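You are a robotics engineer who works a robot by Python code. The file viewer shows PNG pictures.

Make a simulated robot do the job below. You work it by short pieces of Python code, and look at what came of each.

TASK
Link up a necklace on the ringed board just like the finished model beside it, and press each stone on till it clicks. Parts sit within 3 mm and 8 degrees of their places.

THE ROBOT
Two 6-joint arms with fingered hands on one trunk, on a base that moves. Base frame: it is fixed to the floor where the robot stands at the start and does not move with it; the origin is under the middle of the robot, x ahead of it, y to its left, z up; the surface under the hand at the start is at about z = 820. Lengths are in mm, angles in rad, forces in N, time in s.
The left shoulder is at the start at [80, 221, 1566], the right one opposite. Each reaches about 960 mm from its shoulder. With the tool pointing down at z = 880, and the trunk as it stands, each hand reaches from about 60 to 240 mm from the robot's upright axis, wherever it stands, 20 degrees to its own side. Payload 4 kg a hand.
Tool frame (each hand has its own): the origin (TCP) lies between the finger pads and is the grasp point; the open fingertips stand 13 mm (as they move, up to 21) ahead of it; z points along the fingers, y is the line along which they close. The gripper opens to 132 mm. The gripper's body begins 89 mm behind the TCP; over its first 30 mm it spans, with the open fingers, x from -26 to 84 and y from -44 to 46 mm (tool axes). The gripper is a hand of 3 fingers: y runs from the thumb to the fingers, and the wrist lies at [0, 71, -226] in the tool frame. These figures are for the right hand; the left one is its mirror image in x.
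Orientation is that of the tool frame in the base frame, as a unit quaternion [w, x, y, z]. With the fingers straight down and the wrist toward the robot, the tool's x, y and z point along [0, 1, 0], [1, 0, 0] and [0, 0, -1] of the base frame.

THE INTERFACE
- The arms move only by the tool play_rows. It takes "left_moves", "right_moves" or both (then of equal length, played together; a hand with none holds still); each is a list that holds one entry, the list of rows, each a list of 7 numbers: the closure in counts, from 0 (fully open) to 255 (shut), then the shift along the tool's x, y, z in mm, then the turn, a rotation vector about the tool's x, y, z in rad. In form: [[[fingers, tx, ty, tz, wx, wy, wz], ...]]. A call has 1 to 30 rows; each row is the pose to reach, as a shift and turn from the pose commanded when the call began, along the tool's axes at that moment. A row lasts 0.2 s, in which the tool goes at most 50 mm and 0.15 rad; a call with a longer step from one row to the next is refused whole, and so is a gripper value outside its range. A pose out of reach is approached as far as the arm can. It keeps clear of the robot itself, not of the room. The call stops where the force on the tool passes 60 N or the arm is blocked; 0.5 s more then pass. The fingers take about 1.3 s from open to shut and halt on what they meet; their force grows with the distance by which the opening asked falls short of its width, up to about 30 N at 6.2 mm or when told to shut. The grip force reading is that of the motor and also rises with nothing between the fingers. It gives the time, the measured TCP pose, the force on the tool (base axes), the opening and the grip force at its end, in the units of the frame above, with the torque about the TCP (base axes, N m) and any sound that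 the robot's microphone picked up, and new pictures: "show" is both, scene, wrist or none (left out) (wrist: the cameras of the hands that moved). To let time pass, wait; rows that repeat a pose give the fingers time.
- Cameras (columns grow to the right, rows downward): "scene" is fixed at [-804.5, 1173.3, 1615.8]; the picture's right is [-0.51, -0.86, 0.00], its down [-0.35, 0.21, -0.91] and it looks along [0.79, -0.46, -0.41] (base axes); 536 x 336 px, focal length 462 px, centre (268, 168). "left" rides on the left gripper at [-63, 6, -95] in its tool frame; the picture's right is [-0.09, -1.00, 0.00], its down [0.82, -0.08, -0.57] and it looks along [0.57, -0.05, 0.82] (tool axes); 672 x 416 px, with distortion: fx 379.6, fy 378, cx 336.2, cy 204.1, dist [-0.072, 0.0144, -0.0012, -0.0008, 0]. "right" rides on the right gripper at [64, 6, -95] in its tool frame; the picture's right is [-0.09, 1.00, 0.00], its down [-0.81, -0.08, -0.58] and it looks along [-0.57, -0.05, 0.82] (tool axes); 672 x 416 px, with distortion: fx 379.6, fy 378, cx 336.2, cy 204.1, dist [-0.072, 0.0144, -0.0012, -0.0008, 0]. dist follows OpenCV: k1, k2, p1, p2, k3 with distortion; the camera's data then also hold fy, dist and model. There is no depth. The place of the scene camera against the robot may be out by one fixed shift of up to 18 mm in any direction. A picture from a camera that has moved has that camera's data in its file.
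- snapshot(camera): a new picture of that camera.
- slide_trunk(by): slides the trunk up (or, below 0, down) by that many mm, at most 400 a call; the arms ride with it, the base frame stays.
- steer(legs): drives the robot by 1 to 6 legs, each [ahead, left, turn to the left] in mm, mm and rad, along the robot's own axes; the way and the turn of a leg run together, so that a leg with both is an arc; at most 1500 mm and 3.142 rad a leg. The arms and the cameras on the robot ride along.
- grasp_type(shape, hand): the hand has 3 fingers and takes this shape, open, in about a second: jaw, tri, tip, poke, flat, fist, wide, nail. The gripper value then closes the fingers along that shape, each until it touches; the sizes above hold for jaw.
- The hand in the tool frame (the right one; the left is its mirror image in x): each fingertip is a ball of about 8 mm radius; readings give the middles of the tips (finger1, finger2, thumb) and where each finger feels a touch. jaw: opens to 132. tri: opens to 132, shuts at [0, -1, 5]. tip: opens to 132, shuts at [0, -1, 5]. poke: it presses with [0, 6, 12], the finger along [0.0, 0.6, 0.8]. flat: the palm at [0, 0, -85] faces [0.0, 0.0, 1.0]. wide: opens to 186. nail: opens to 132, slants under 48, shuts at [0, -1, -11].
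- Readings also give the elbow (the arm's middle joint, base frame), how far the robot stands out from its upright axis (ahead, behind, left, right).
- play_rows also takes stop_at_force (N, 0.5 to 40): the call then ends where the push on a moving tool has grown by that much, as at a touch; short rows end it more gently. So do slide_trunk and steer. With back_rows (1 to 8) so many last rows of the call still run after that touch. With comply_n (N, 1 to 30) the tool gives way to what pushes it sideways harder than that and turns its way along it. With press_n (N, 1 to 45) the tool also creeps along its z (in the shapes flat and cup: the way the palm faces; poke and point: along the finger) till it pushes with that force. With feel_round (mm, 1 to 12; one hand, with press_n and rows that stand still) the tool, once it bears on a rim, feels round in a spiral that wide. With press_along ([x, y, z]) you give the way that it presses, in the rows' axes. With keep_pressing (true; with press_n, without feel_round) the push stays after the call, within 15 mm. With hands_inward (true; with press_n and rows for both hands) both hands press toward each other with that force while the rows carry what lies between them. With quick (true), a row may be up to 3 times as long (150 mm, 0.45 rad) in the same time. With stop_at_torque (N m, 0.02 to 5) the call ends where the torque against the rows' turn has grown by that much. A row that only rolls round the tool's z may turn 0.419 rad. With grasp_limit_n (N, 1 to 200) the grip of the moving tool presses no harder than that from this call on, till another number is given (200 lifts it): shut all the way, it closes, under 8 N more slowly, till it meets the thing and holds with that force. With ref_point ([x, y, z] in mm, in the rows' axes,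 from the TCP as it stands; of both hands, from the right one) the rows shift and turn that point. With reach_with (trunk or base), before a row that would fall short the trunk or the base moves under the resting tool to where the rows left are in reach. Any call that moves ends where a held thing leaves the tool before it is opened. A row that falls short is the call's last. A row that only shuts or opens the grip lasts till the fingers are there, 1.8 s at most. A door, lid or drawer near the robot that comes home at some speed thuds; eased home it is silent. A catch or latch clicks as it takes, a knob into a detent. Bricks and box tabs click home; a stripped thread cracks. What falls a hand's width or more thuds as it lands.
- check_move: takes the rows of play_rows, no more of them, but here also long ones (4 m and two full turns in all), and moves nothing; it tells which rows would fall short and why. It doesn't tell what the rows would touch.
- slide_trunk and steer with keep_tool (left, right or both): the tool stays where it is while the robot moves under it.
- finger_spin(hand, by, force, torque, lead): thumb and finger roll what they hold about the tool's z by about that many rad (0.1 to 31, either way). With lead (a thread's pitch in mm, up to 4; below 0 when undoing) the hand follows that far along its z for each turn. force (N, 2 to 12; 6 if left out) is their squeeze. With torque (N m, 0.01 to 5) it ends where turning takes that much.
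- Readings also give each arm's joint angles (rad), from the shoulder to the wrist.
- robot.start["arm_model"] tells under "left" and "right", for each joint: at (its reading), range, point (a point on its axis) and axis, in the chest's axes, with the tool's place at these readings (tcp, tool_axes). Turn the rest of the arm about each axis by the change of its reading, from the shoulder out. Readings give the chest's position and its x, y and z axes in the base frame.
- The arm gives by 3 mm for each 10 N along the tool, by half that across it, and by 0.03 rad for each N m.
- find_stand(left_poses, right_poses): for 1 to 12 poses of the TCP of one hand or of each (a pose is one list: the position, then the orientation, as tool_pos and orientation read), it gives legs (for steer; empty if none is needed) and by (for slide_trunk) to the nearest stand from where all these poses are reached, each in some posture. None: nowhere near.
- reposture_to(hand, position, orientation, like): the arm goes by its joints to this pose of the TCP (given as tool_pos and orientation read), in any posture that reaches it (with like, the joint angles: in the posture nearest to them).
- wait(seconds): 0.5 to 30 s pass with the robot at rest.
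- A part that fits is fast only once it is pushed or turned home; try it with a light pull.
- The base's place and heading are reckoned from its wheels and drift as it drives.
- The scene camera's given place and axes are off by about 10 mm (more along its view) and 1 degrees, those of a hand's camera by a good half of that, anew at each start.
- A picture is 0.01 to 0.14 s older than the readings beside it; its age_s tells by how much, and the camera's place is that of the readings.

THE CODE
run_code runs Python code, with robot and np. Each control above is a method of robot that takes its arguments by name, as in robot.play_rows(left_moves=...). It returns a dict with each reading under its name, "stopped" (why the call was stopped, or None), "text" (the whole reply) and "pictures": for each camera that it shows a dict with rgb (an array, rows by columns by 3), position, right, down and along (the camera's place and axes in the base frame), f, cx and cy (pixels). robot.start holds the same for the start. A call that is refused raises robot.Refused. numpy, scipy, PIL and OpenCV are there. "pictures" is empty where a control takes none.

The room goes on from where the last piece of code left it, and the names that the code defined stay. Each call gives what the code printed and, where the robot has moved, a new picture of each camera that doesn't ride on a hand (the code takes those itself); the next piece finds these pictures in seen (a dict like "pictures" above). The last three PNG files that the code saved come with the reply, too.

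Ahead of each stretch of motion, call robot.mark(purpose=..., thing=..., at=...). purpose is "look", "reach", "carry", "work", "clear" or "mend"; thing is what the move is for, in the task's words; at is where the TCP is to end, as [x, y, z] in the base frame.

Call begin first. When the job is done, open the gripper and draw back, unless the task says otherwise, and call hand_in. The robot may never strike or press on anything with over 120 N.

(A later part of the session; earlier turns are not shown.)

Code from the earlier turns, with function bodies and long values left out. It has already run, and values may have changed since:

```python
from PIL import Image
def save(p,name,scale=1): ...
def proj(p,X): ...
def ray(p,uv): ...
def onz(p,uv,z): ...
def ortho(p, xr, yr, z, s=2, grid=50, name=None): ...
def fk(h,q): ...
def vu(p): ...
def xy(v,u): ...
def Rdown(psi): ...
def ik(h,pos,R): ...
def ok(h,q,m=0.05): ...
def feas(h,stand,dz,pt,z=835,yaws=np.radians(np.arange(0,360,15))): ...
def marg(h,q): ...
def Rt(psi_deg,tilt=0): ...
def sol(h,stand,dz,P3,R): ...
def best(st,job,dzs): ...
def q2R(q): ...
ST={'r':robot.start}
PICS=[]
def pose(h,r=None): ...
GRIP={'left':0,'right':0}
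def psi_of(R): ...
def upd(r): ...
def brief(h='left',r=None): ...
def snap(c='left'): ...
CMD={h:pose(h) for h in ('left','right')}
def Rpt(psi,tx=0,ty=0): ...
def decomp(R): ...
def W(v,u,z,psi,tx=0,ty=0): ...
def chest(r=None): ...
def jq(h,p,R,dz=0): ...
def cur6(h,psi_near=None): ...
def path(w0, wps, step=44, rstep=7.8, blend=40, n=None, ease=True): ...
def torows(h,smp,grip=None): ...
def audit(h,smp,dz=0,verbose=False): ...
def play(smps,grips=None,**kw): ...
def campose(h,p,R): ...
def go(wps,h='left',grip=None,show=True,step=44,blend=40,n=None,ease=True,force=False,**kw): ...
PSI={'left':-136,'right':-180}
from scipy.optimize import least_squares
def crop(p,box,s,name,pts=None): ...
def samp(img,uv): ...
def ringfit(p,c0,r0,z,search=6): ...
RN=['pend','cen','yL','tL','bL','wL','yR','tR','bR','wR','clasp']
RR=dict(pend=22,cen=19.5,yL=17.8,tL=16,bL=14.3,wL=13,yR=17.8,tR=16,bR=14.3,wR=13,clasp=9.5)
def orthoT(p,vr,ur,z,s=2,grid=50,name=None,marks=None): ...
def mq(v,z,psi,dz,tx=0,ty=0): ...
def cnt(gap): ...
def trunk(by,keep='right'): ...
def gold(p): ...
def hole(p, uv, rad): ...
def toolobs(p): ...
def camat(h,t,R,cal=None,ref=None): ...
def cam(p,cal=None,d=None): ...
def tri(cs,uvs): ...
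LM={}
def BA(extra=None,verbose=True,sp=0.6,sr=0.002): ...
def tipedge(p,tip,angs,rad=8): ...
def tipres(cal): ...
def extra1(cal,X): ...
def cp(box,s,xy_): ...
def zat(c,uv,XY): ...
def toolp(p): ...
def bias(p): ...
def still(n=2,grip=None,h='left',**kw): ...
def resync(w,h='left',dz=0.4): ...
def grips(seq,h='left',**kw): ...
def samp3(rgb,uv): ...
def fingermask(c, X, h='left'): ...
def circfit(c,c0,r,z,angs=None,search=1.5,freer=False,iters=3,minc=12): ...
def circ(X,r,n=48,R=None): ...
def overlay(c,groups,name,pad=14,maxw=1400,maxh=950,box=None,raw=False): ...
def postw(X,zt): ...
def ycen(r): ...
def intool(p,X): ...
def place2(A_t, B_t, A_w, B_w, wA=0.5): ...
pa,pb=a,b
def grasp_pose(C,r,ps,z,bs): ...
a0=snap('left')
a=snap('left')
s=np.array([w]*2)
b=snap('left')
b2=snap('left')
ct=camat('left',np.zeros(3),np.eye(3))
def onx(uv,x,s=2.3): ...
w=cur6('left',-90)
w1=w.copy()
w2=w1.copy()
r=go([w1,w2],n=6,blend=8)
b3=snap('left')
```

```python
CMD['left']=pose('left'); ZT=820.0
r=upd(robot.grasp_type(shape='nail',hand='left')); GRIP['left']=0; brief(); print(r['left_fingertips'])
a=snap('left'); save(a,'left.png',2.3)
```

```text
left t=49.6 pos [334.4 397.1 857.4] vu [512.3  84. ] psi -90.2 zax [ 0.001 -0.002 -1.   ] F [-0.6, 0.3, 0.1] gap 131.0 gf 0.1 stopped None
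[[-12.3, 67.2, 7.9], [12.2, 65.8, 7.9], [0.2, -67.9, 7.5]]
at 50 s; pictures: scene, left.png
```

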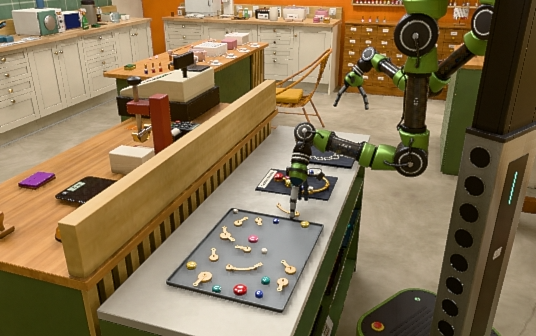

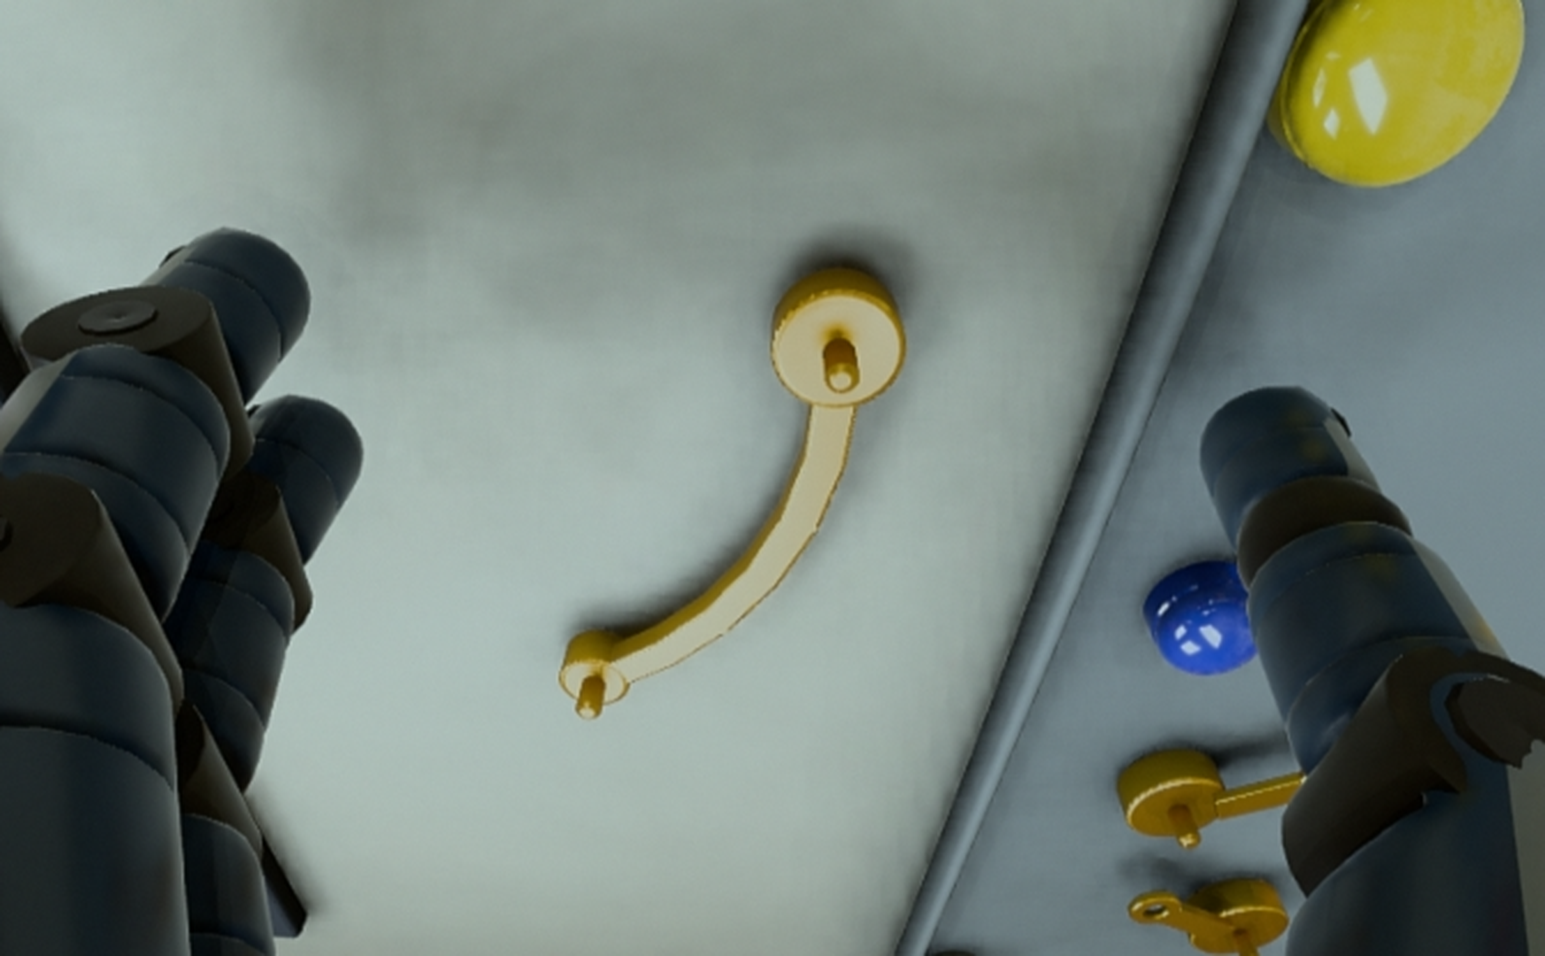

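```python
c=cam(a); zt=ZT+8
D=onz(c,np.array([841,379])/2.3-.28,zt+8.3)[0]; E=onz(c,np.array([588,710])/2.3-.28,zt+8.3)[0]; d=vu(E)-vu(D); ch=np.degrees(np.arctan2(d[1],d[0]))
print(vu(D),vu(E),np.linalg.norm(d),ch,bias(a))
ps=ch-80; w=grasp_pose(D,10,ps,829,bias(a)[0]); w1=w.copy(); w1[2]=853
robot.mark(purpose='mend',thing='band with the clasp post',at=[*w[:2].round(),820])
s=path(cur6('left',-90),[w1],n=5); s=np.vstack([s,path(w1,[w],n=4)])
r=play({'left':s},{'left':cnt(28)},grasp_limit_n=20); PSI['left']=ps; brief(); print(r['left_fingertips'])
a=snap('left'); save(a,'left.png',2.3)
```

```text
[513.55623799  92.71327238] [589.4710634   53.87626222] 85.27235235268707 -27.093678376549217 (array([-0.63502619, -0.62413393,  1.76413958]), array([ 0.02855132, -0.02632368, -0.01237582]))
left t=52.0 pos [329.5 406.1 831. ] vu [514.4  94. ] psi -106.8 zax [-0.002 -0.    -1.   ] F [0.6, 1.2, 0.6] gap 27.9 gf 0.0 stopped None
[[-11.9, 20.8, -12.5], [11.9, 22.2, -12.2], [0.1, -20.8, -14.6]]
at 52 s; pictures: scene, left.png
```

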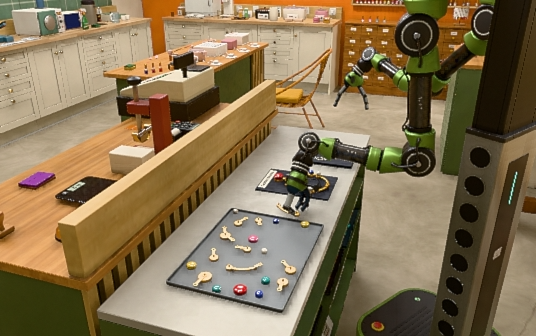

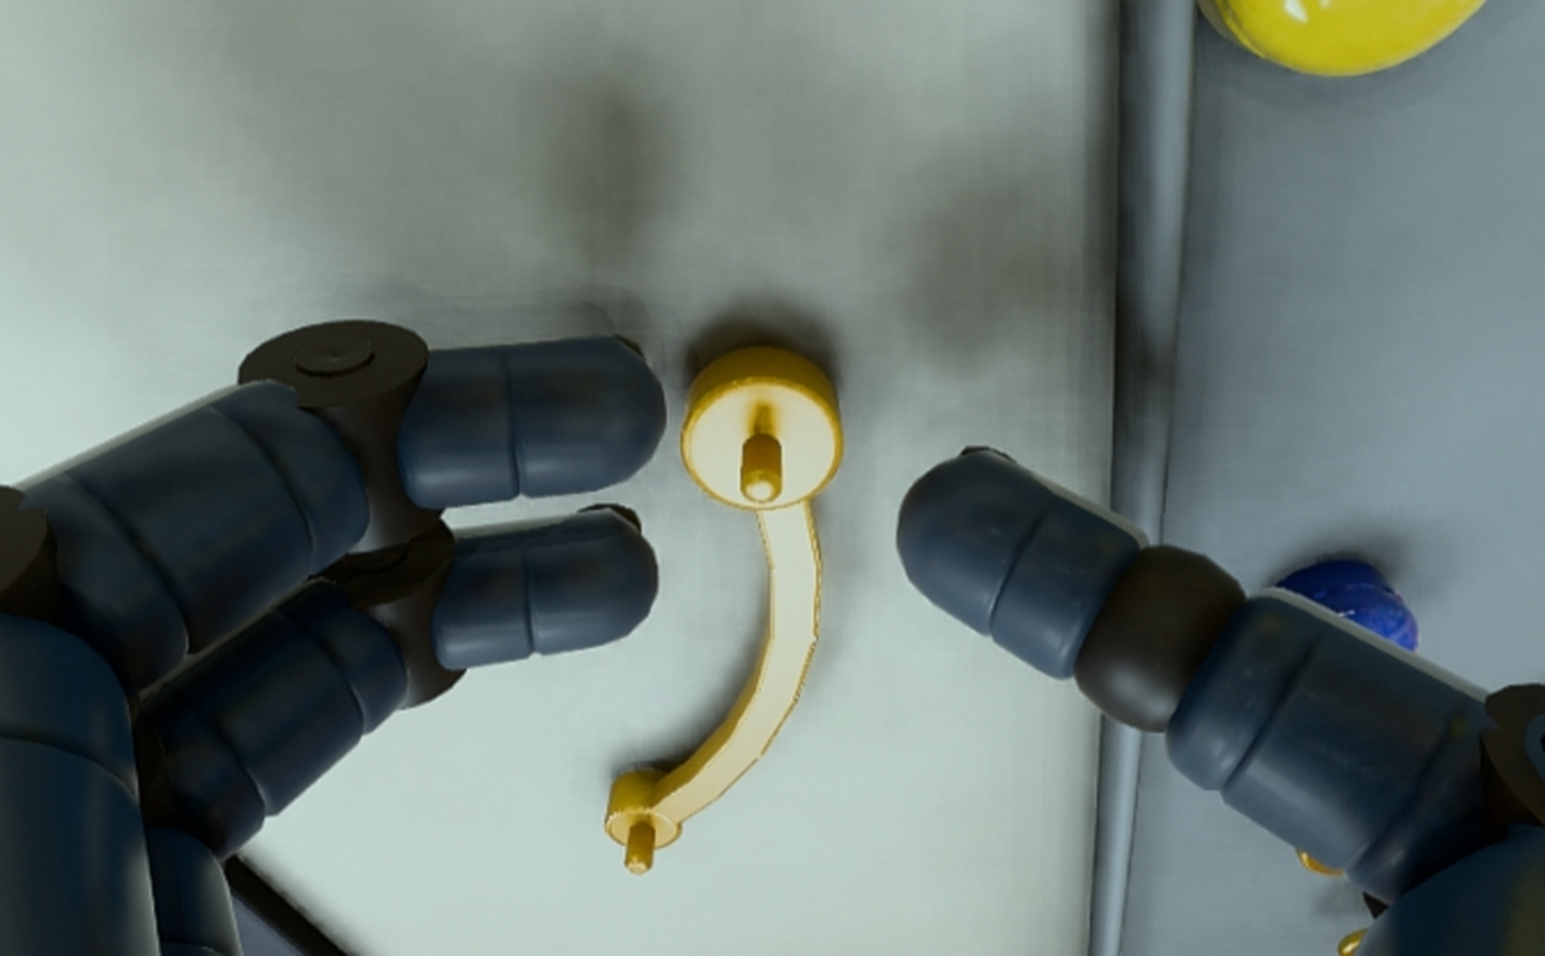

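```python
c=cam(a); Dt=intool(a,onz(c,np.array([761,487])/2.3-.28,ZT+16.3)[0]); print(Dt)
w1=cur6('left',ps); w1[:2]+=(CMD['left'][1]@np.array([Dt[0],Dt[1]-1.8,0]))[:2]
s=np.array([w1]*11); s[:,2]=[826,823.5,821.8,820.5,819.4,818.3,817.2,816.1,815,814,813]
r=play({'left':s},stop_at_force=3.5); resync(w1,dz=-1.2); brief(); print(r['left_fingertips'])
a0=snap('left'); _=crop(a0,(180,120,520,400),3.3,'c1.png')
```

```text
[ 1.44187779  1.68641588 -5.12572163]
left t=54.7 pos [330.  405.6 818.5] vu [514.5  93.3] psi -106.9 zax [-0.002 -0.    -1.   ] F [-0.3, 0.9, 0.7] gap 28.0 gf 0.1 stopped stopped in row 11 (left hand): the force on the tool changed by as much as was asked; the commanded pose now lies on the row's line, as far along as the tool got
   >> left_touch: [-, -, [1.0, -22.5, -0.6]]
[[-13.0, 21.7, -11.0], [11.7, 22.0, -11.9], [-0.1, -22.7, -11.9]]
at 55 s; pictures: scene, c1.png
```

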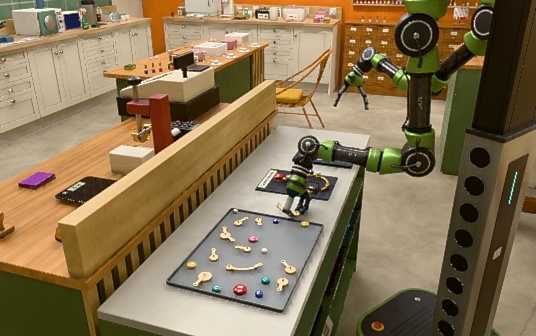

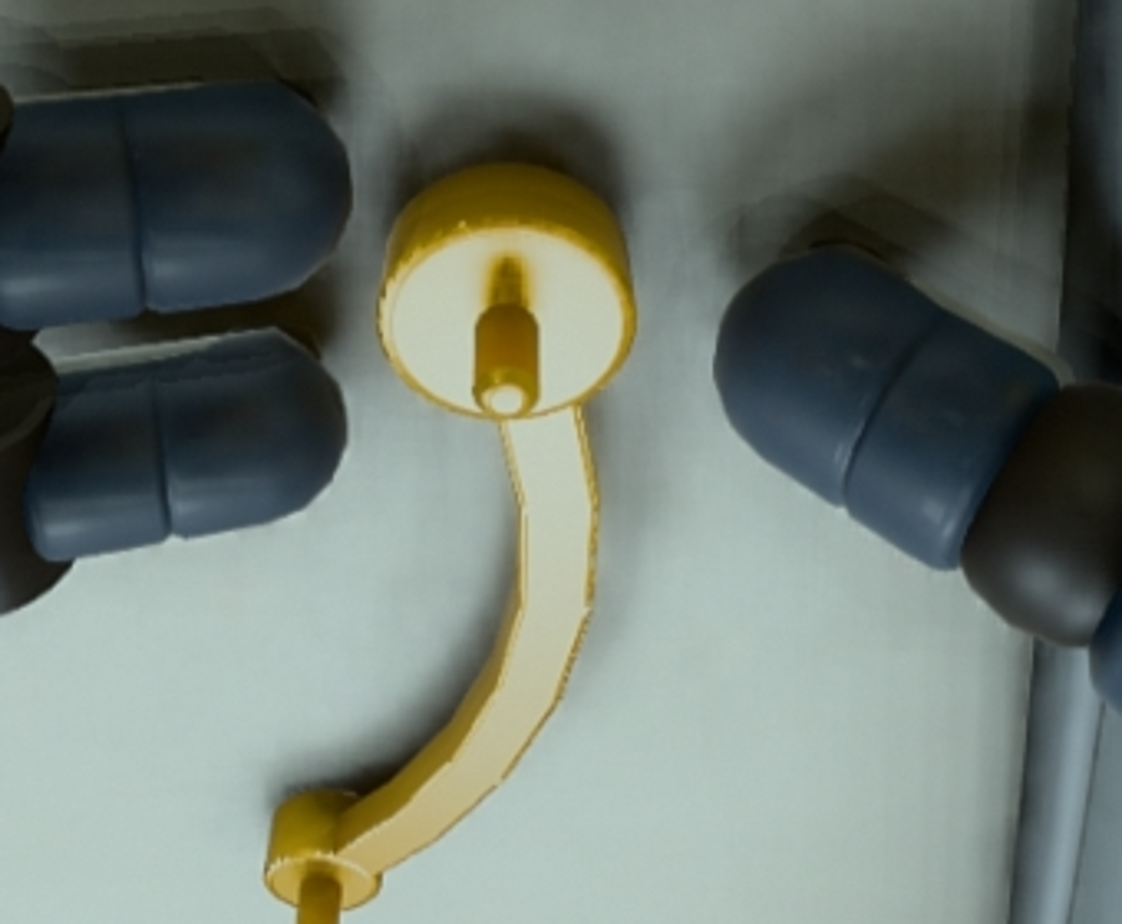

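```python
r=grips([GRIP['left']]*2+[255]*4,grasp_limit_n=5,press_n=3); brief(); print(r['left_fingertips'])
a=snap('left')
Image.fromarray(np.hstack([crop(x,(230,120,440,410),3.3,None) for x in (a0,a)])).save('c1.png')
```

```text
left t=56.8 pos [329.7 405.9 818.1] vu [514.5  93.7] psi -106.8 zax [-0.002 -0.    -1.   ] F [-1.2, 0.1, 3.3] gap 12.4 gf 5.6 stopped None
   >> left_touch: [[-6.8, 9.3, -6.5], [6.4, 9.3, -6.2], [0.4, -9.0, -8.8]]
[[-12.3, 14.5, -11.0], [11.8, 14.0, -10.5], [0.4, -15.1, -12.2]]
at 57 s; pictures: scene, c1.png
```

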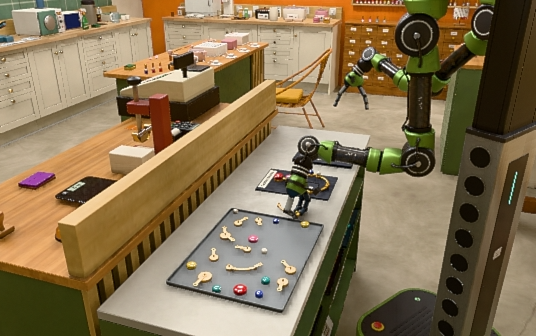

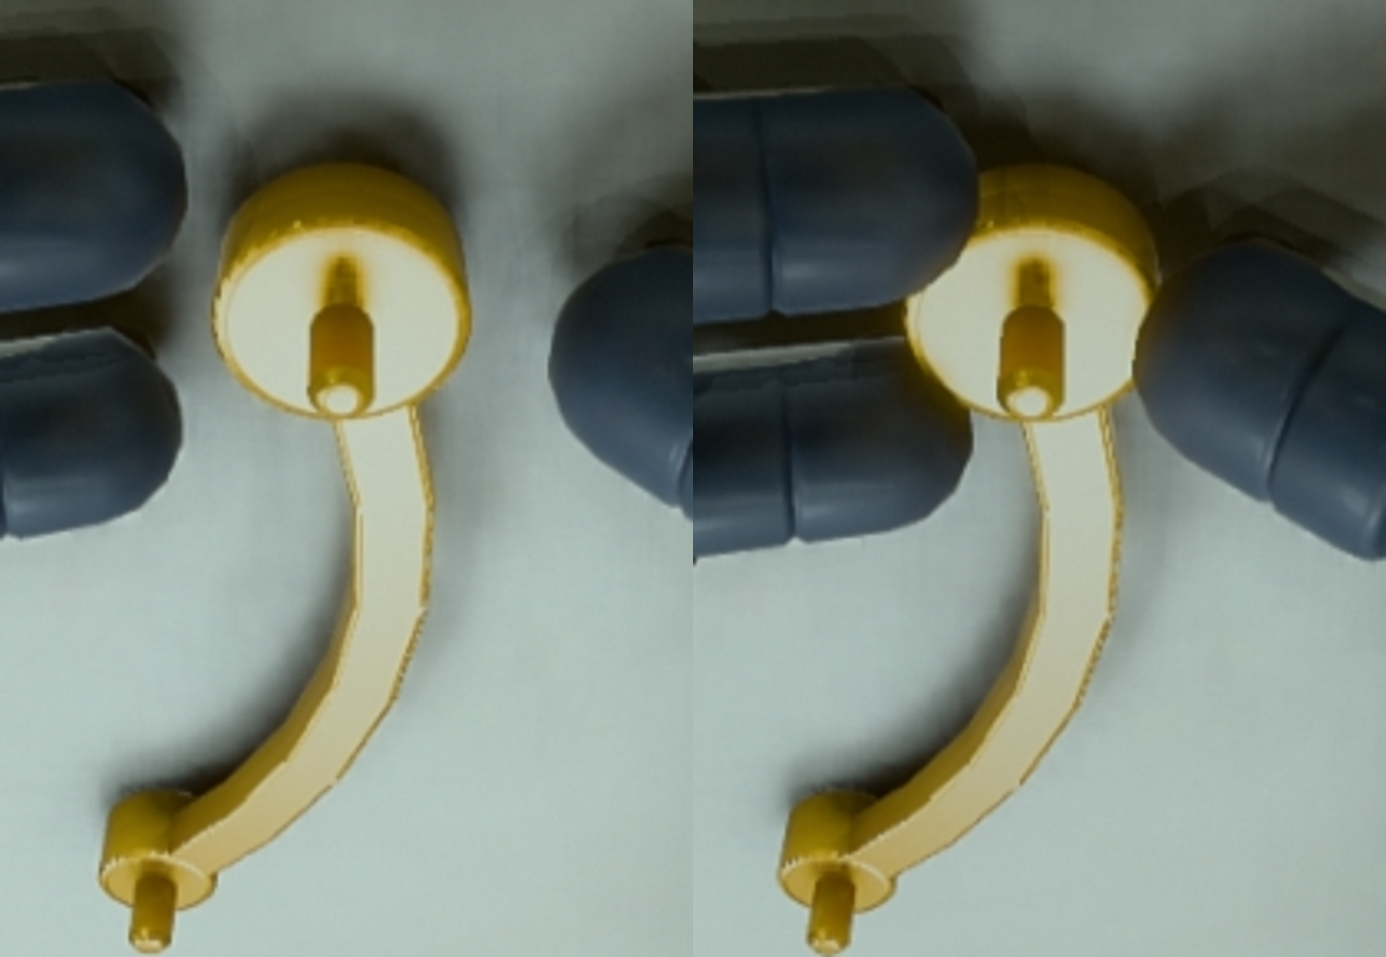

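```python
CMD['left']=(np.array([*CMD['left'][0][:2],816.0]),CMD['left'][1])
robot.mark(purpose='carry',thing='band with the clasp post',at=[*xy(575,-382).round(),838])
w=cur6('left',ps); s=np.array([w]*2); s[:,2]+=[7,15]
r=play({'left':s}); brief(); print(r['left_fingertips'])
b=snap('left')
Image.fromarray(np.hstack([crop(x,(230,120,440,410),3.3,None) for x in (a,b)])).save('c1.png')
```

```text
left t=57.8 pos [328.7 405.6 830.7] vu [513.5  94.2] psi -106.9 zax [-0.002 -0.    -1.   ] F [0.0, 0.1, 0.7] gap 11.6 gf 5.1 stopped None
   >> left_touch: [[-6.6, 9.0, -5.6], [7.0, 9.1, -6.8], [-0.5, -6.4, -11.3]]
[[-12.3, 14.9, -9.9], [11.8, 14.0, -10.5], [-0.1, -14.3, -13.1]]
at 58 s; pictures: scene, c1.png
```

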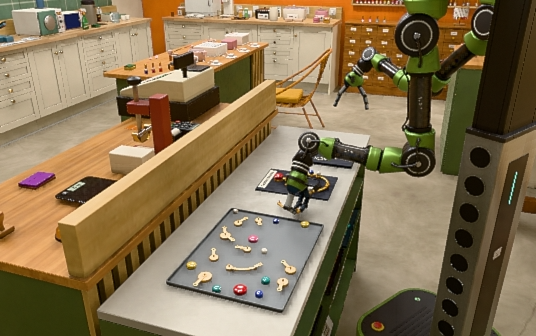

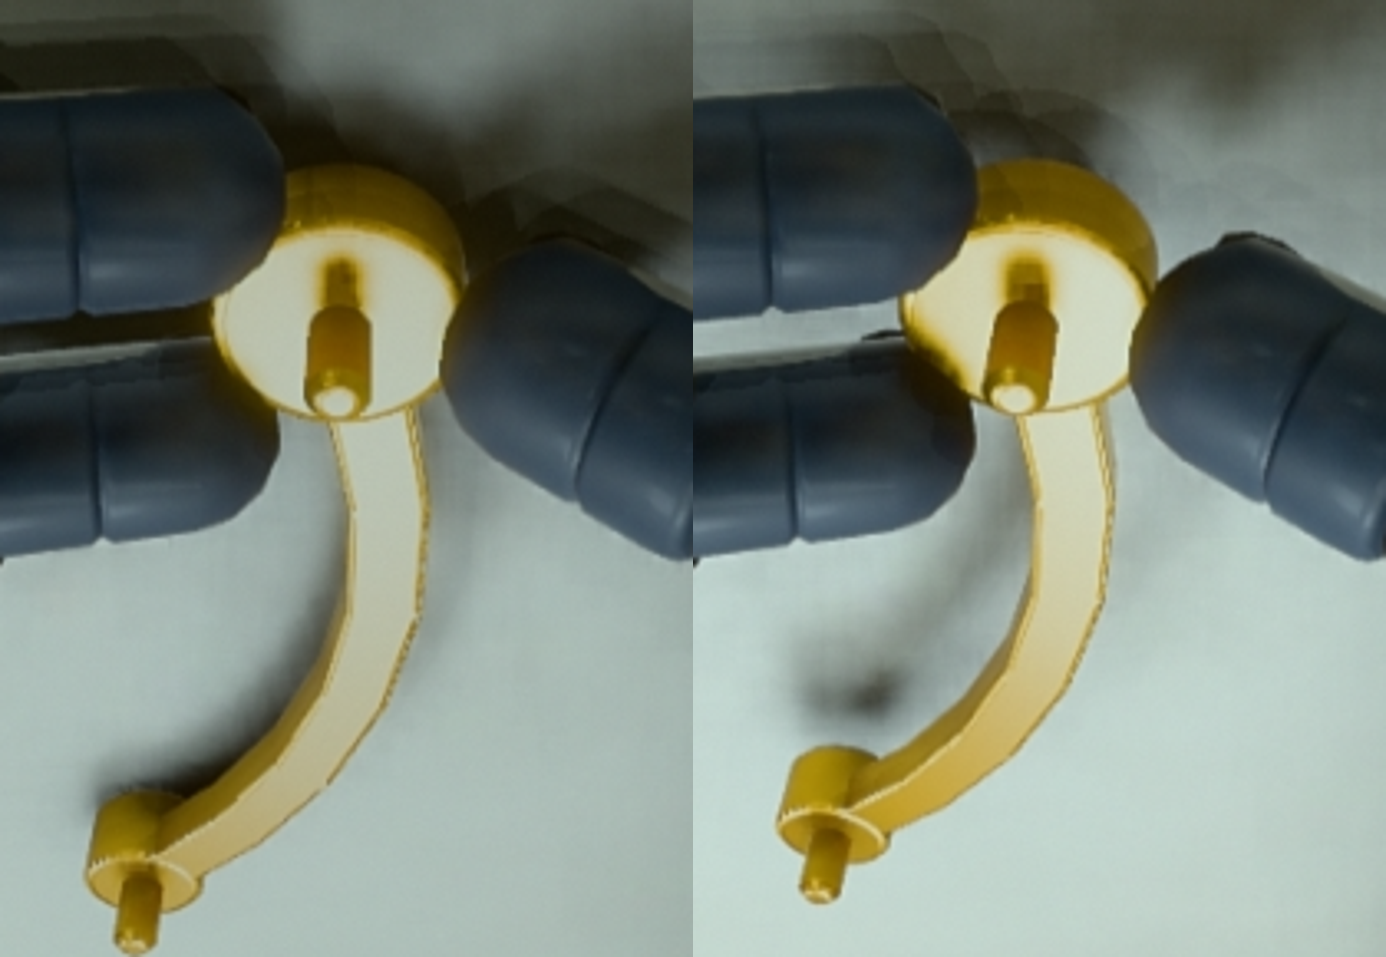

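```python
w=cur6('left',ps); w2=W(535,20,836,ps-12)
r=go([w2],step=18); print(r['left_fingertips'])
b3=snap('left')
Image.fromarray(np.hstack([crop(x,(230,120,440,410),3.3,None) for x in (b,b3)])).save('c1.png')
```

```text
left t=59.4 pos [392.2 362.8 836.7] vu [533.9  20.3] psi -119.1 zax [-0.004 -0.    -1.   ] F [-0.8, 0.8, -0.5] gap 11.6 gf 5.7 stopped None
   >> left_touch: [[-7.2, 8.7, -6.0], [7.1, 8.9, -6.7], [-0.9, -6.7, -11.0]]
   err to cmd [-1.1 -0.5  0.7]
[[-12.3, 14.9, -9.9], [11.8, 14.0, -10.5], [-0.1, -14.3, -13.1]]
at 59 s; pictures: scene, c1.png
```

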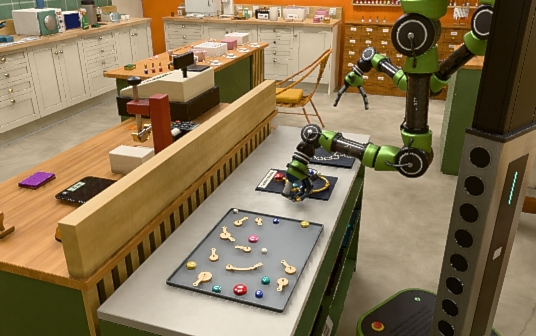

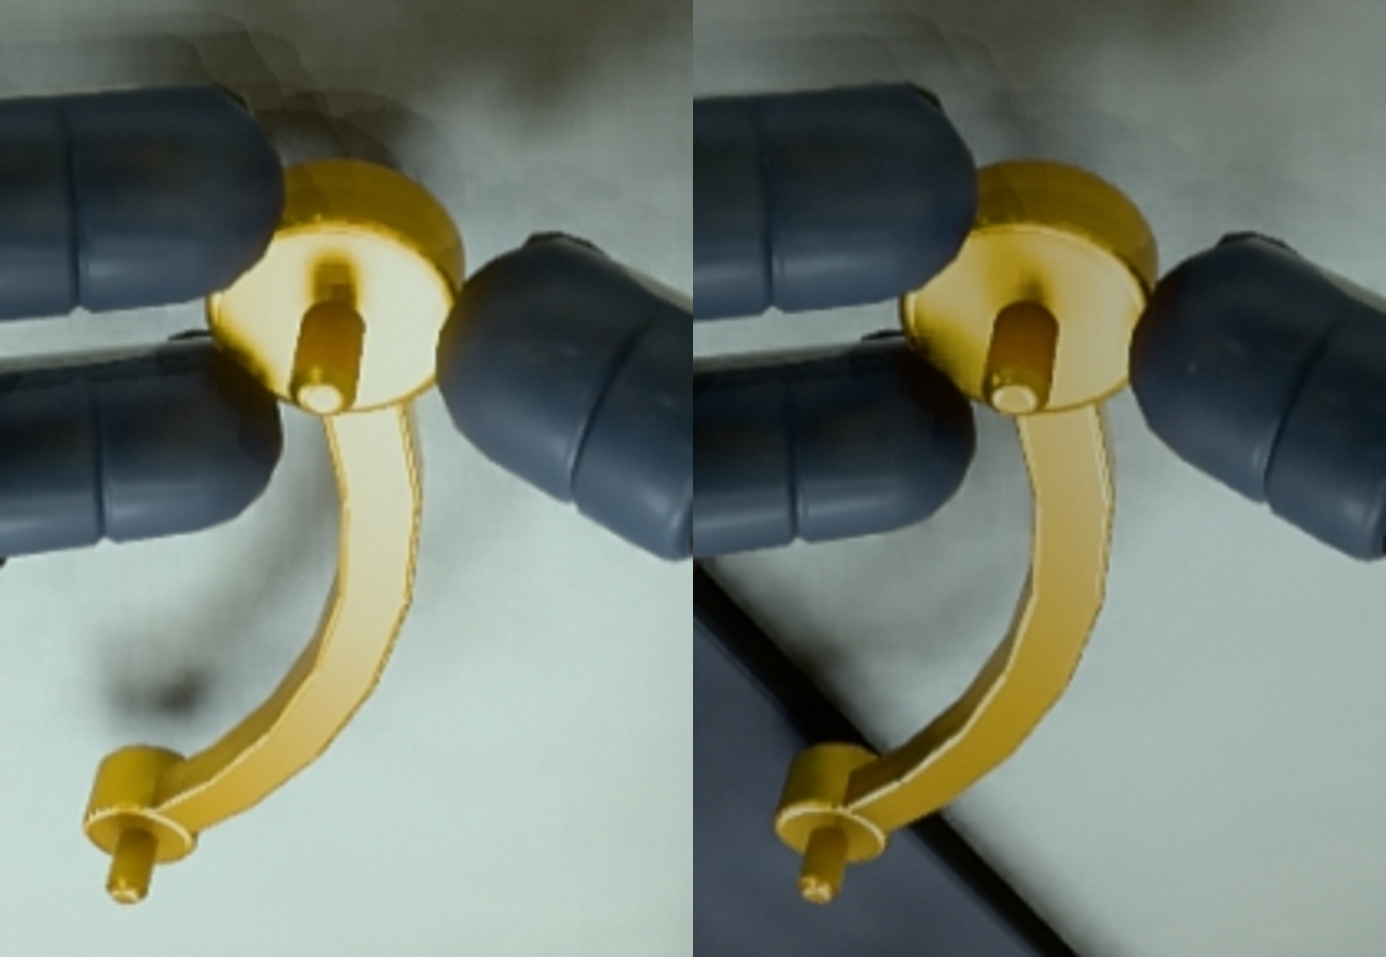

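```python
c=cam(a); bx=(230,120)
Dt=intool(a,onz(c,cp(bx,3.3,(335,402)),ZT+16.3)[0]); Et=intool(a,onz(c,cp(bx,3.3,(135,943)),ZT+16.3)[0]); print(Dt,Et,np.linalg.norm(Dt-Et))
P2,ps=place2(Dt,Et,LM['wL'],LM['clasp'],1.0); print(vu(P2),ps)
tg=np.array([*(P2-[-0.6,-0.6]),862,ps,0,0])
w=cur6('left',-119); w1=w.copy(); w1[2]=884
wps=[w1,W(560,-150,886,-138),np.r_[tg[:2]+xy(0,20),884,ps,0,0],tg]
r=go(wps,blend=25,step=32); print(r['left_fingertips'])
b=snap('left'); br=snap('right'); save(b,'left.png',2.3); _=crop(br,(120,130,450,320),4.5,'right.png')
```

```text
[  1.09005837   1.4156386  -17.64104284] [ 84.88357326  17.68005985 -17.76977598] 85.35749005170656
[ 575.95618158 -381.02929287] -133.35471193146563
left t=63.9 pos [685.3  85.5 863.3] vu [ 576.1 -380.9] psi -133.6 zax [-0.004  0.004 -1.   ] F [0.3, 0.4, -0.1] gap 0.0 gf 0.8 stopped stopped in row 16 (left hand): the held thing left the tool; the commanded pose is now the measured one
   err to cmd [-0.6 -0.5  1.3]
[[-12.4, 8.3, -11.9], [11.7, 7.7, -11.5], [-0.7, -7.6, -11.2]]
at 64 s; pictures: scene, left.png, right.png
```

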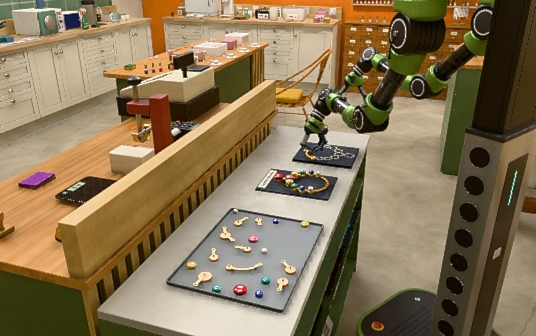

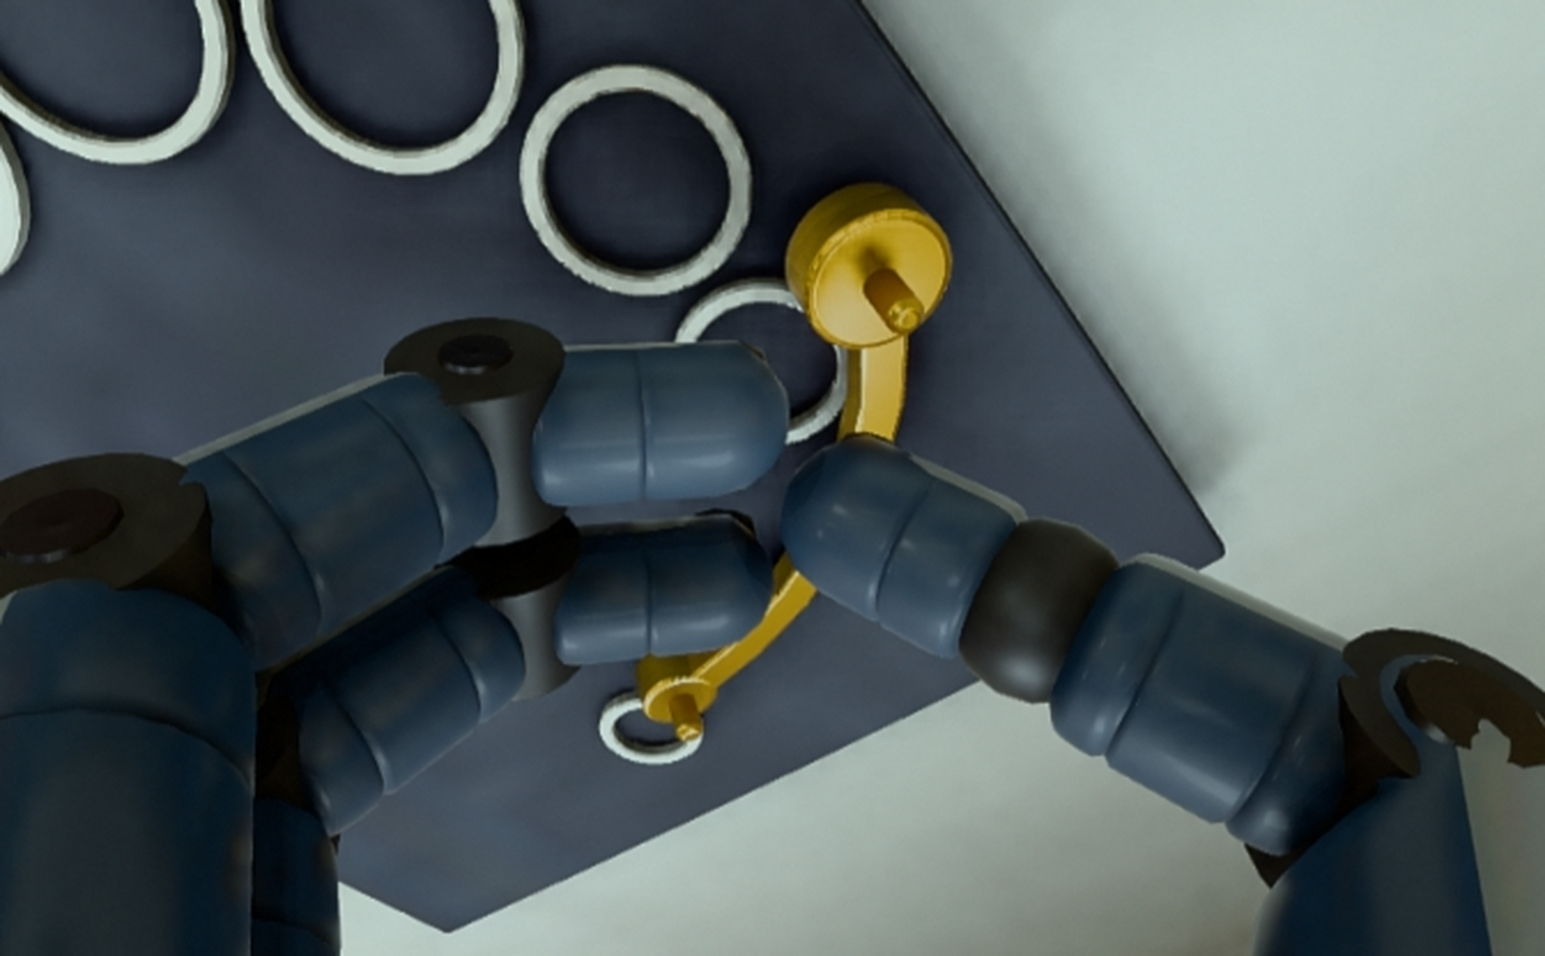

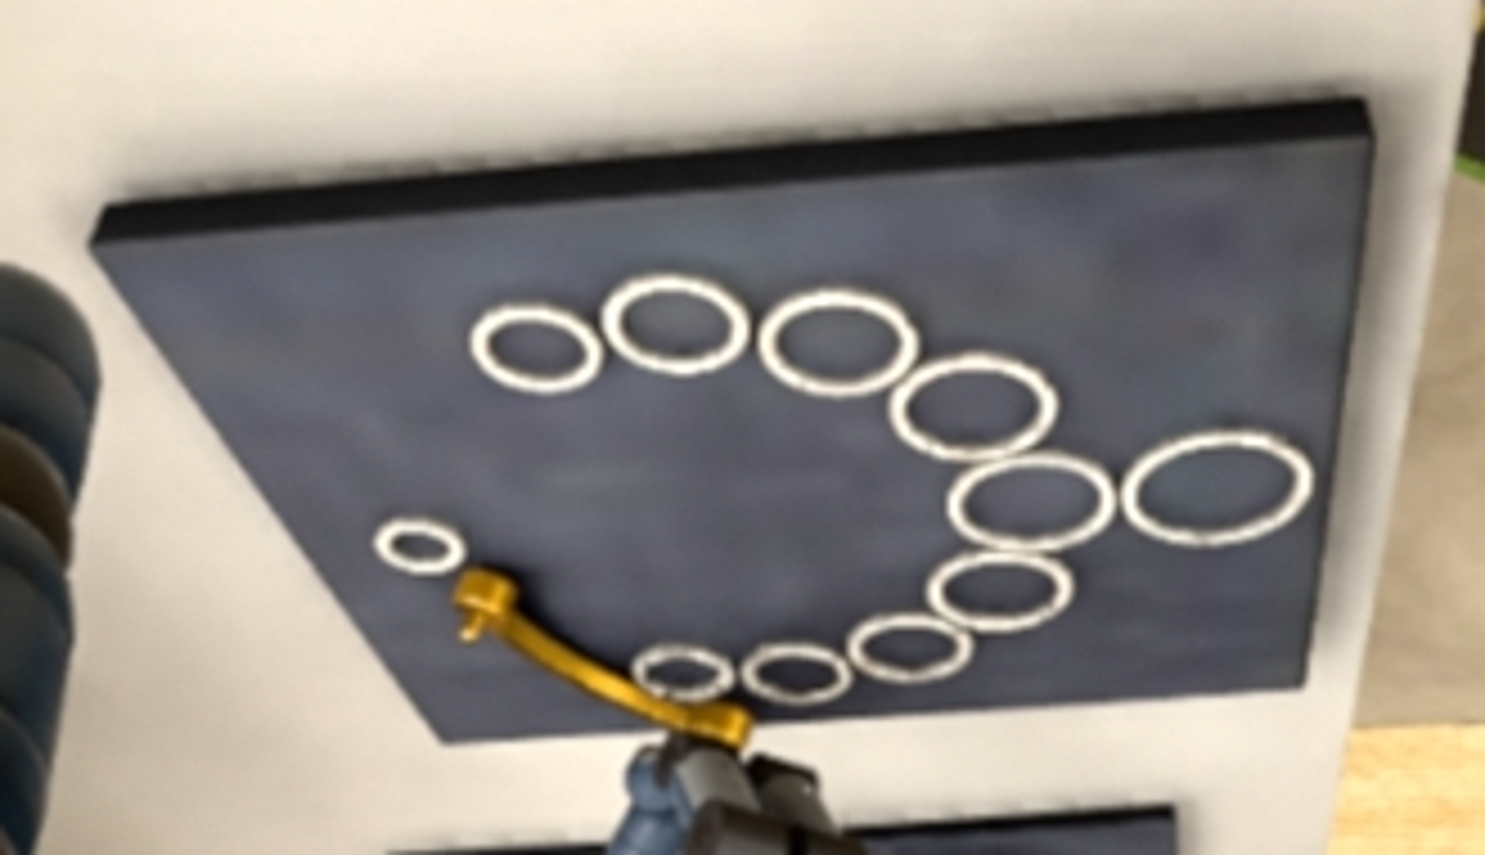

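```python
pfall=b
b=snap('left'); br=snap('right'); save(b,'left.png',2.3); _=crop(br,(120,130,450,320),4.5,'right.png')
print(ST['r']['text'][-900:])
```

```text
.482, 0.0, 1.141, -0.698, -1.724, -1.466]
left_elbow: [342.9, 89.6, 1110.7]
right_tool_pos: [819.6, -222.2, 989.5]
right_orientation: [-0.054, 0.901, -0.413, -0.12]
right_force: [-0.1, -0.3, 0.1]
right_moment: [0.0, 0.03, 0.01]
right_finger_gap: 132.0
right_grasp_force: 0.1
right_shape: jaw
right_fingertips: [[11.6, 74.0, 5.8], [-12.0, 74.1, 4.9], [0.2, -75.0, 3.8]]
right_joint angles: [0.162, 0.651, 0.0, 1.206, 0.621, -1.449, 2.555]
right_elbow: [464.6, -307.5, 1151.3]
left joints allow a turn about the tool's z of: [1.396, -0.698]
trunk travel left (down, up): [-678.0, 162.0]
robot x, y, heading: [96.8, -88.9, 0.142]
stands out: [776.0, 290.0, 313.0, 379.0]
chest position: [98.3, -91.0, 1425.8]
chest axes: [[0.9903, 0.1389, -0.0035], [-0.1389, 0.9903, 0.0007], [0.0035, -0.0002, 1.0]]
stopped in row 16 (left hand): the held thing left the tool; the commanded pose is now the measured one
at 64 s; pictures: left.png, right.png
```

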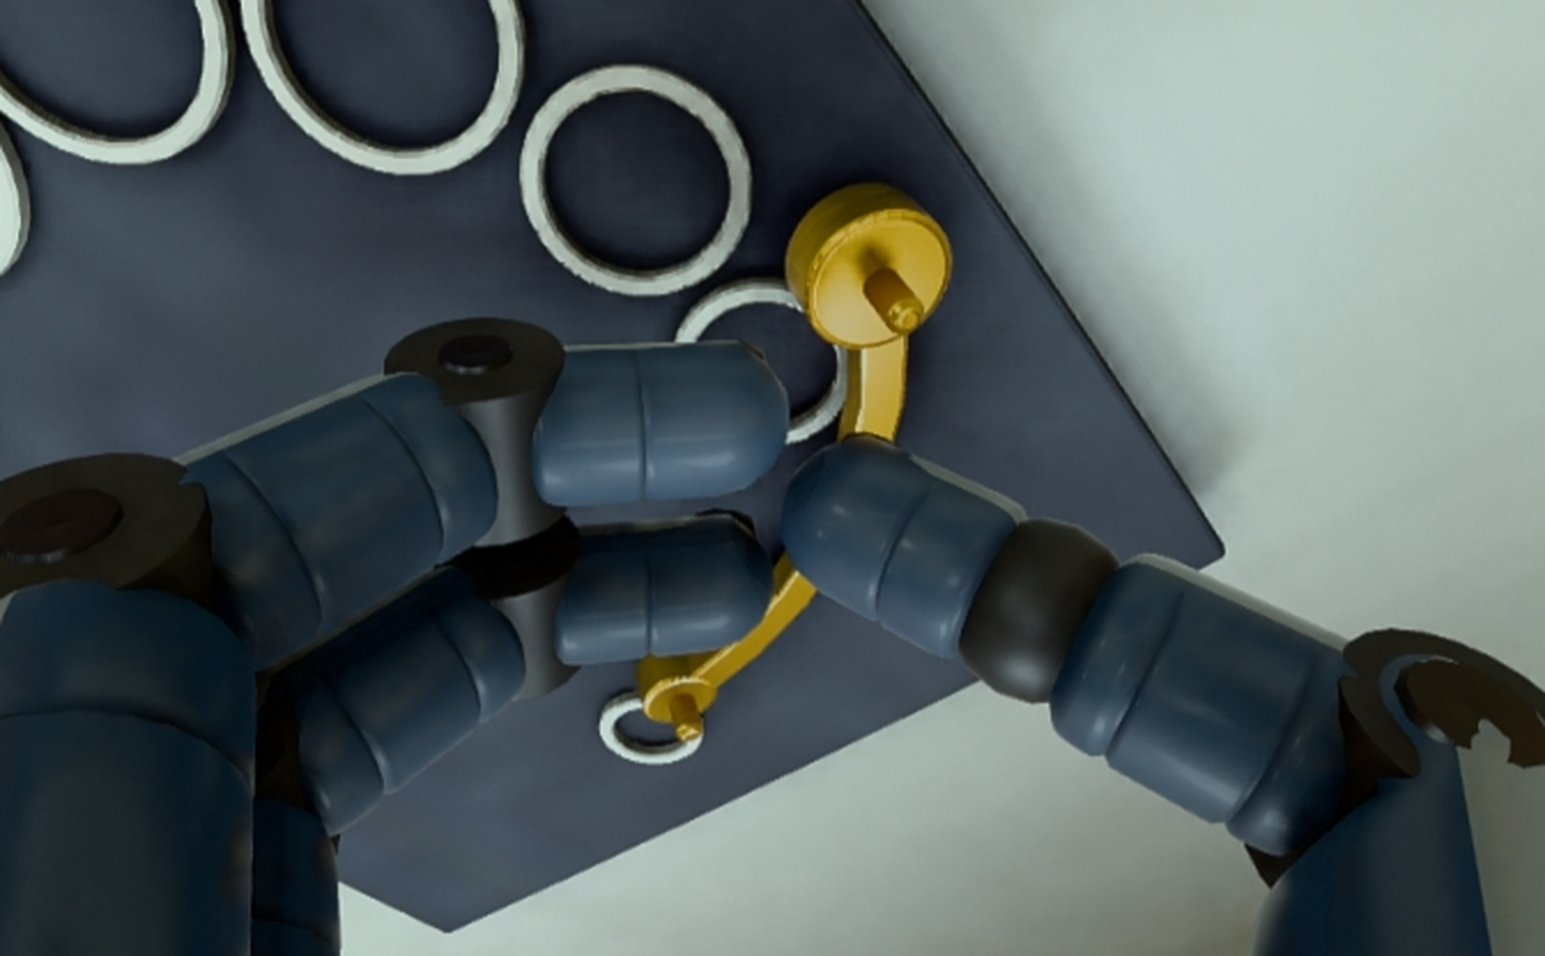

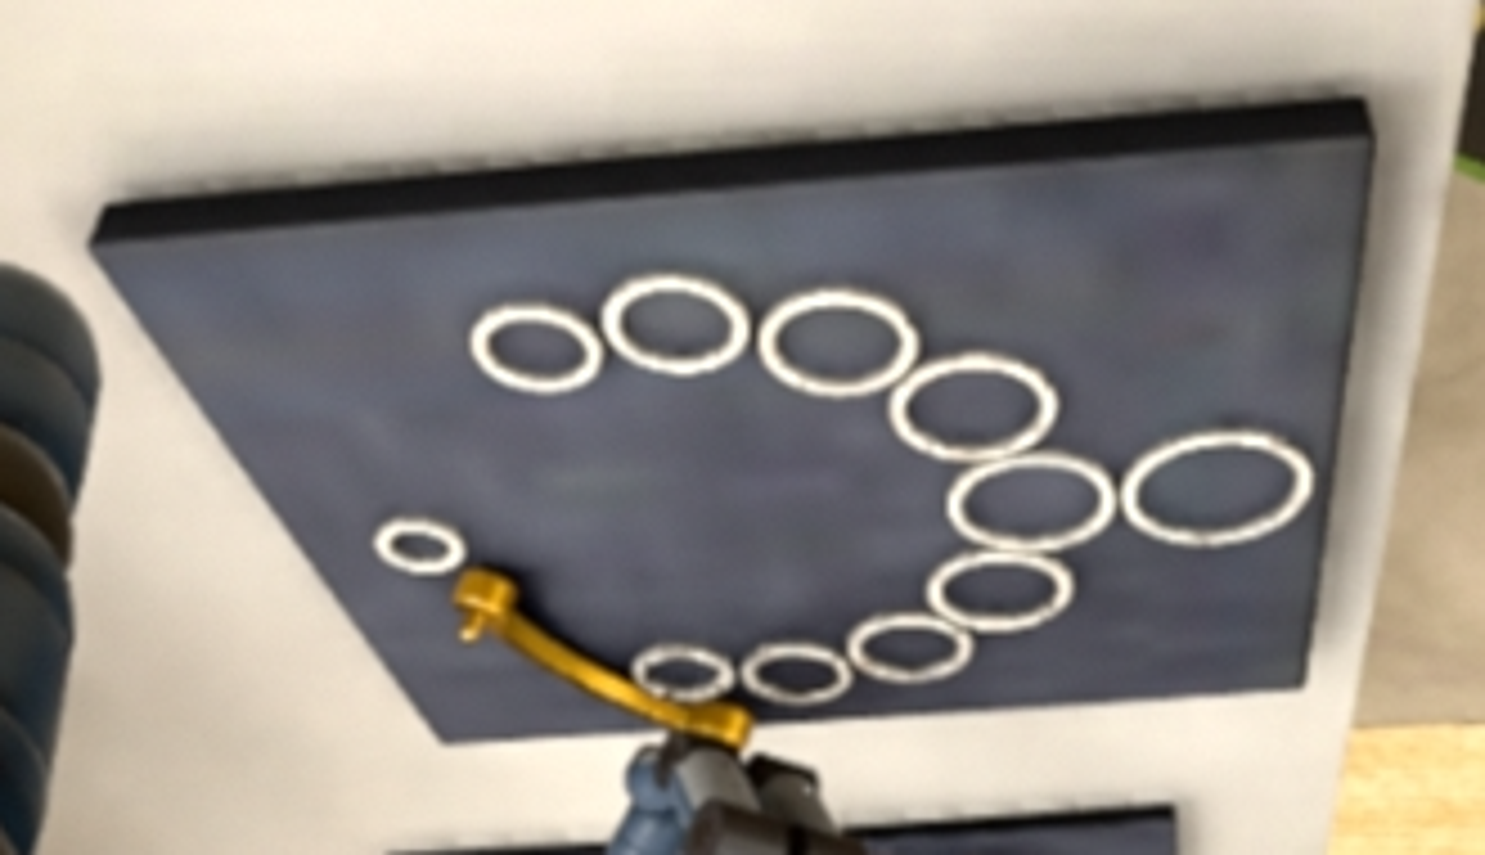

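```python
def ringfit2(c,X,rm,search=2.0,w=1.25,minn=14):
    # ridge of the white ring top; rejects occluded parts; returns centre, radius, rms, n
    g=c['rgb'].astype(float); white=g.min(2); an=np.linspace(0,2*np.pi,90,endpoint=False); U=np.stack([np.cos(an),np.sin(an),0*an],1); z=X[2]
    ds=np.arange(-search,search+.01,0.4); D=np.stack(np.meshgrid(ds,ds),-1).reshape(-1,2)
    sc=samp(white,proj(c,np.c_[D+X[:2],np.full(len(D),z)][:,None]+U*rm)).mean(1); c0=X[:2]+D[sc.argmax()]
    for it in range(3):
        rs=np.arange(-3.2,3.21,0.08); uv=proj(c,np.r_[c0,z]+U[:,None]*(rm+rs)[None,:,None]); v=samp(white,uv)
        ins=(uv[...,0].min(1)>1)&(uv[...,0].max(1)<670)&(uv[...,1].min(1)>1)&(uv[...,1].max(1)<414)
        mid=v[:,np.abs(rs)<0.5].mean(1); Q=[];Wd=[];A=[]
        for j in np.where(ins&(mid>130))[0]:
            th=mid[j]*0.72; k0=len(rs)//2; k=k0
            if v[j,k0]<th: continue
            while k<len(rs)-1 and v[j,k]>th: k+=1
            m=k0
            while m>0 and v[j,m]>th: m-=1
            if k==len(rs)-1 or m==0: continue
            ro=rs[k]-0.08*(th-v[j,k])/(v[j,k-1]-v[j,k]); ri=rs[m]+0.08*(th-v[j,m])/(v[j,m+1]-v[j,m])
            Q.append(c0+U[j,:2]*(rm+(ro+ri)/2)); Wd.append(ro-ri); A.append(j)
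        if len(Q)<minn: return None
        Q=np.array(Q); Wd=np.array(Wd); good=np.abs(Wd-np.median(Wd))<0.45; Q=Q[good]
        if len(Q)<minn: return None
        f=least_squares(lambda x:np.r_[np.linalg.norm(Q-x[:2],axis=1)-x[2],(x[2]-rm)*0.5],[*c0,rm],loss='soft_l1',f_scale=0.1); c0=f.x[:2]
    u=(Q-c0)/np.linalg.norm(Q-c0,axis=1)[:,None]; spread=np.linalg.eigvalsh(np.cov(u.T))[0]
    return c0,f.x[2],np.std(f.fun),len(Q),np.median(Wd),spread
ZR=LM['cen'][2]
c5=cam(PICS[5]); RM={}
for k in RN:
    f=ringfit2(c5,LM[k],RR[k]*0.94); RM[k]=f[1]; print(k,(f[0]-LM[k][:2]).round(2),np.round(f[1:],2))
cL,cR=cam(b),cam(br)
for c in (cL,cR):
  for k in RN:
    f=ringfit2(c,LM[k],RM[k],3)
    if f: print(c['src']['cam'],k,vu(f[0]-LM[k][:2]).round(2),np.round(f[1:],2))
_=crop(b,(200,0,440,200),5,'c1.png')
```

```text
pend [-0.06  0.03] [2.084e+01 8.000e-02 9.000e+01 2.490e+00 5.100e-01]
cen [-0.08  0.03] [1.834e+01 8.000e-02 9.000e+01 2.460e+00 5.100e-01]
yL [-0.06 -0.  ] [1.669e+01 7.000e-02 8.900e+01 2.440e+00 5.000e-01]
tL [-0.04  0.  ] [1.501e+01 8.000e-02 9.000e+01 2.380e+00 5.100e-01]
bL [-0.05  0.01] [13.32  0.09 89.    2.48  0.5 ]
wL [-0.07 -0.04] [11.92  0.09 90.    2.55  0.51]
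yR [-0.02  0.03] [16.66  0.1  90.    2.54  0.51]
tR [-0.06  0.02] [14.95  0.11 90.    2.65  0.51]
bR [-0.02  0.01] [13.28  0.14 82.    2.78  0.49]
wR [-0.16  0.03] [11.92  0.11 75.    2.94  0.45]
clasp [-0.12 -0.1 ] [ 8.92  0.11 64.    2.79  0.41]
left yL [ 0.37 -0.79] [16.73  0.06 34.    2.51  0.04]
left tL [ 0.33 -0.87] [15.08  0.08 51.    2.25  0.14]
left bL [ 0.43 -0.78] [13.41  0.09 90.    2.32  0.51]
left wL [ 0.61 -1.12] [12.02  0.09 31.    2.15  0.14]
left clasp [ 0.59 -0.86] [ 8.96  0.07 60.    2.53  0.24]
right pend [ 0.28 -0.46] [20.7   0.13 37.    4.2   0.46]
right cen [ 0.06 -0.49] [18.3   0.1  26.    4.03  0.33]
right yL [-0.12 -0.67] [16.66  0.07 17.    4.19  0.28]
right bL [-0.29 -0.27] [13.34  0.17 16.    4.01  0.26]
right yR [ 0.05 -0.52] [16.55  0.14 40.    3.85  0.44]
right tR [ 0.05 -0.35] [14.9   0.09 43.    3.81  0.44]
right bR [ 0.13 -0.26] [13.3   0.09 50.    3.62  0.43]
right wR [ 0.04 -0.21] [11.95  0.09 43.    3.73  0.42]
right clasp [ 0.2  -0.56] [ 8.99  0.08 19.    4.23  0.37]
at 64 s; pictures: c1.png
```

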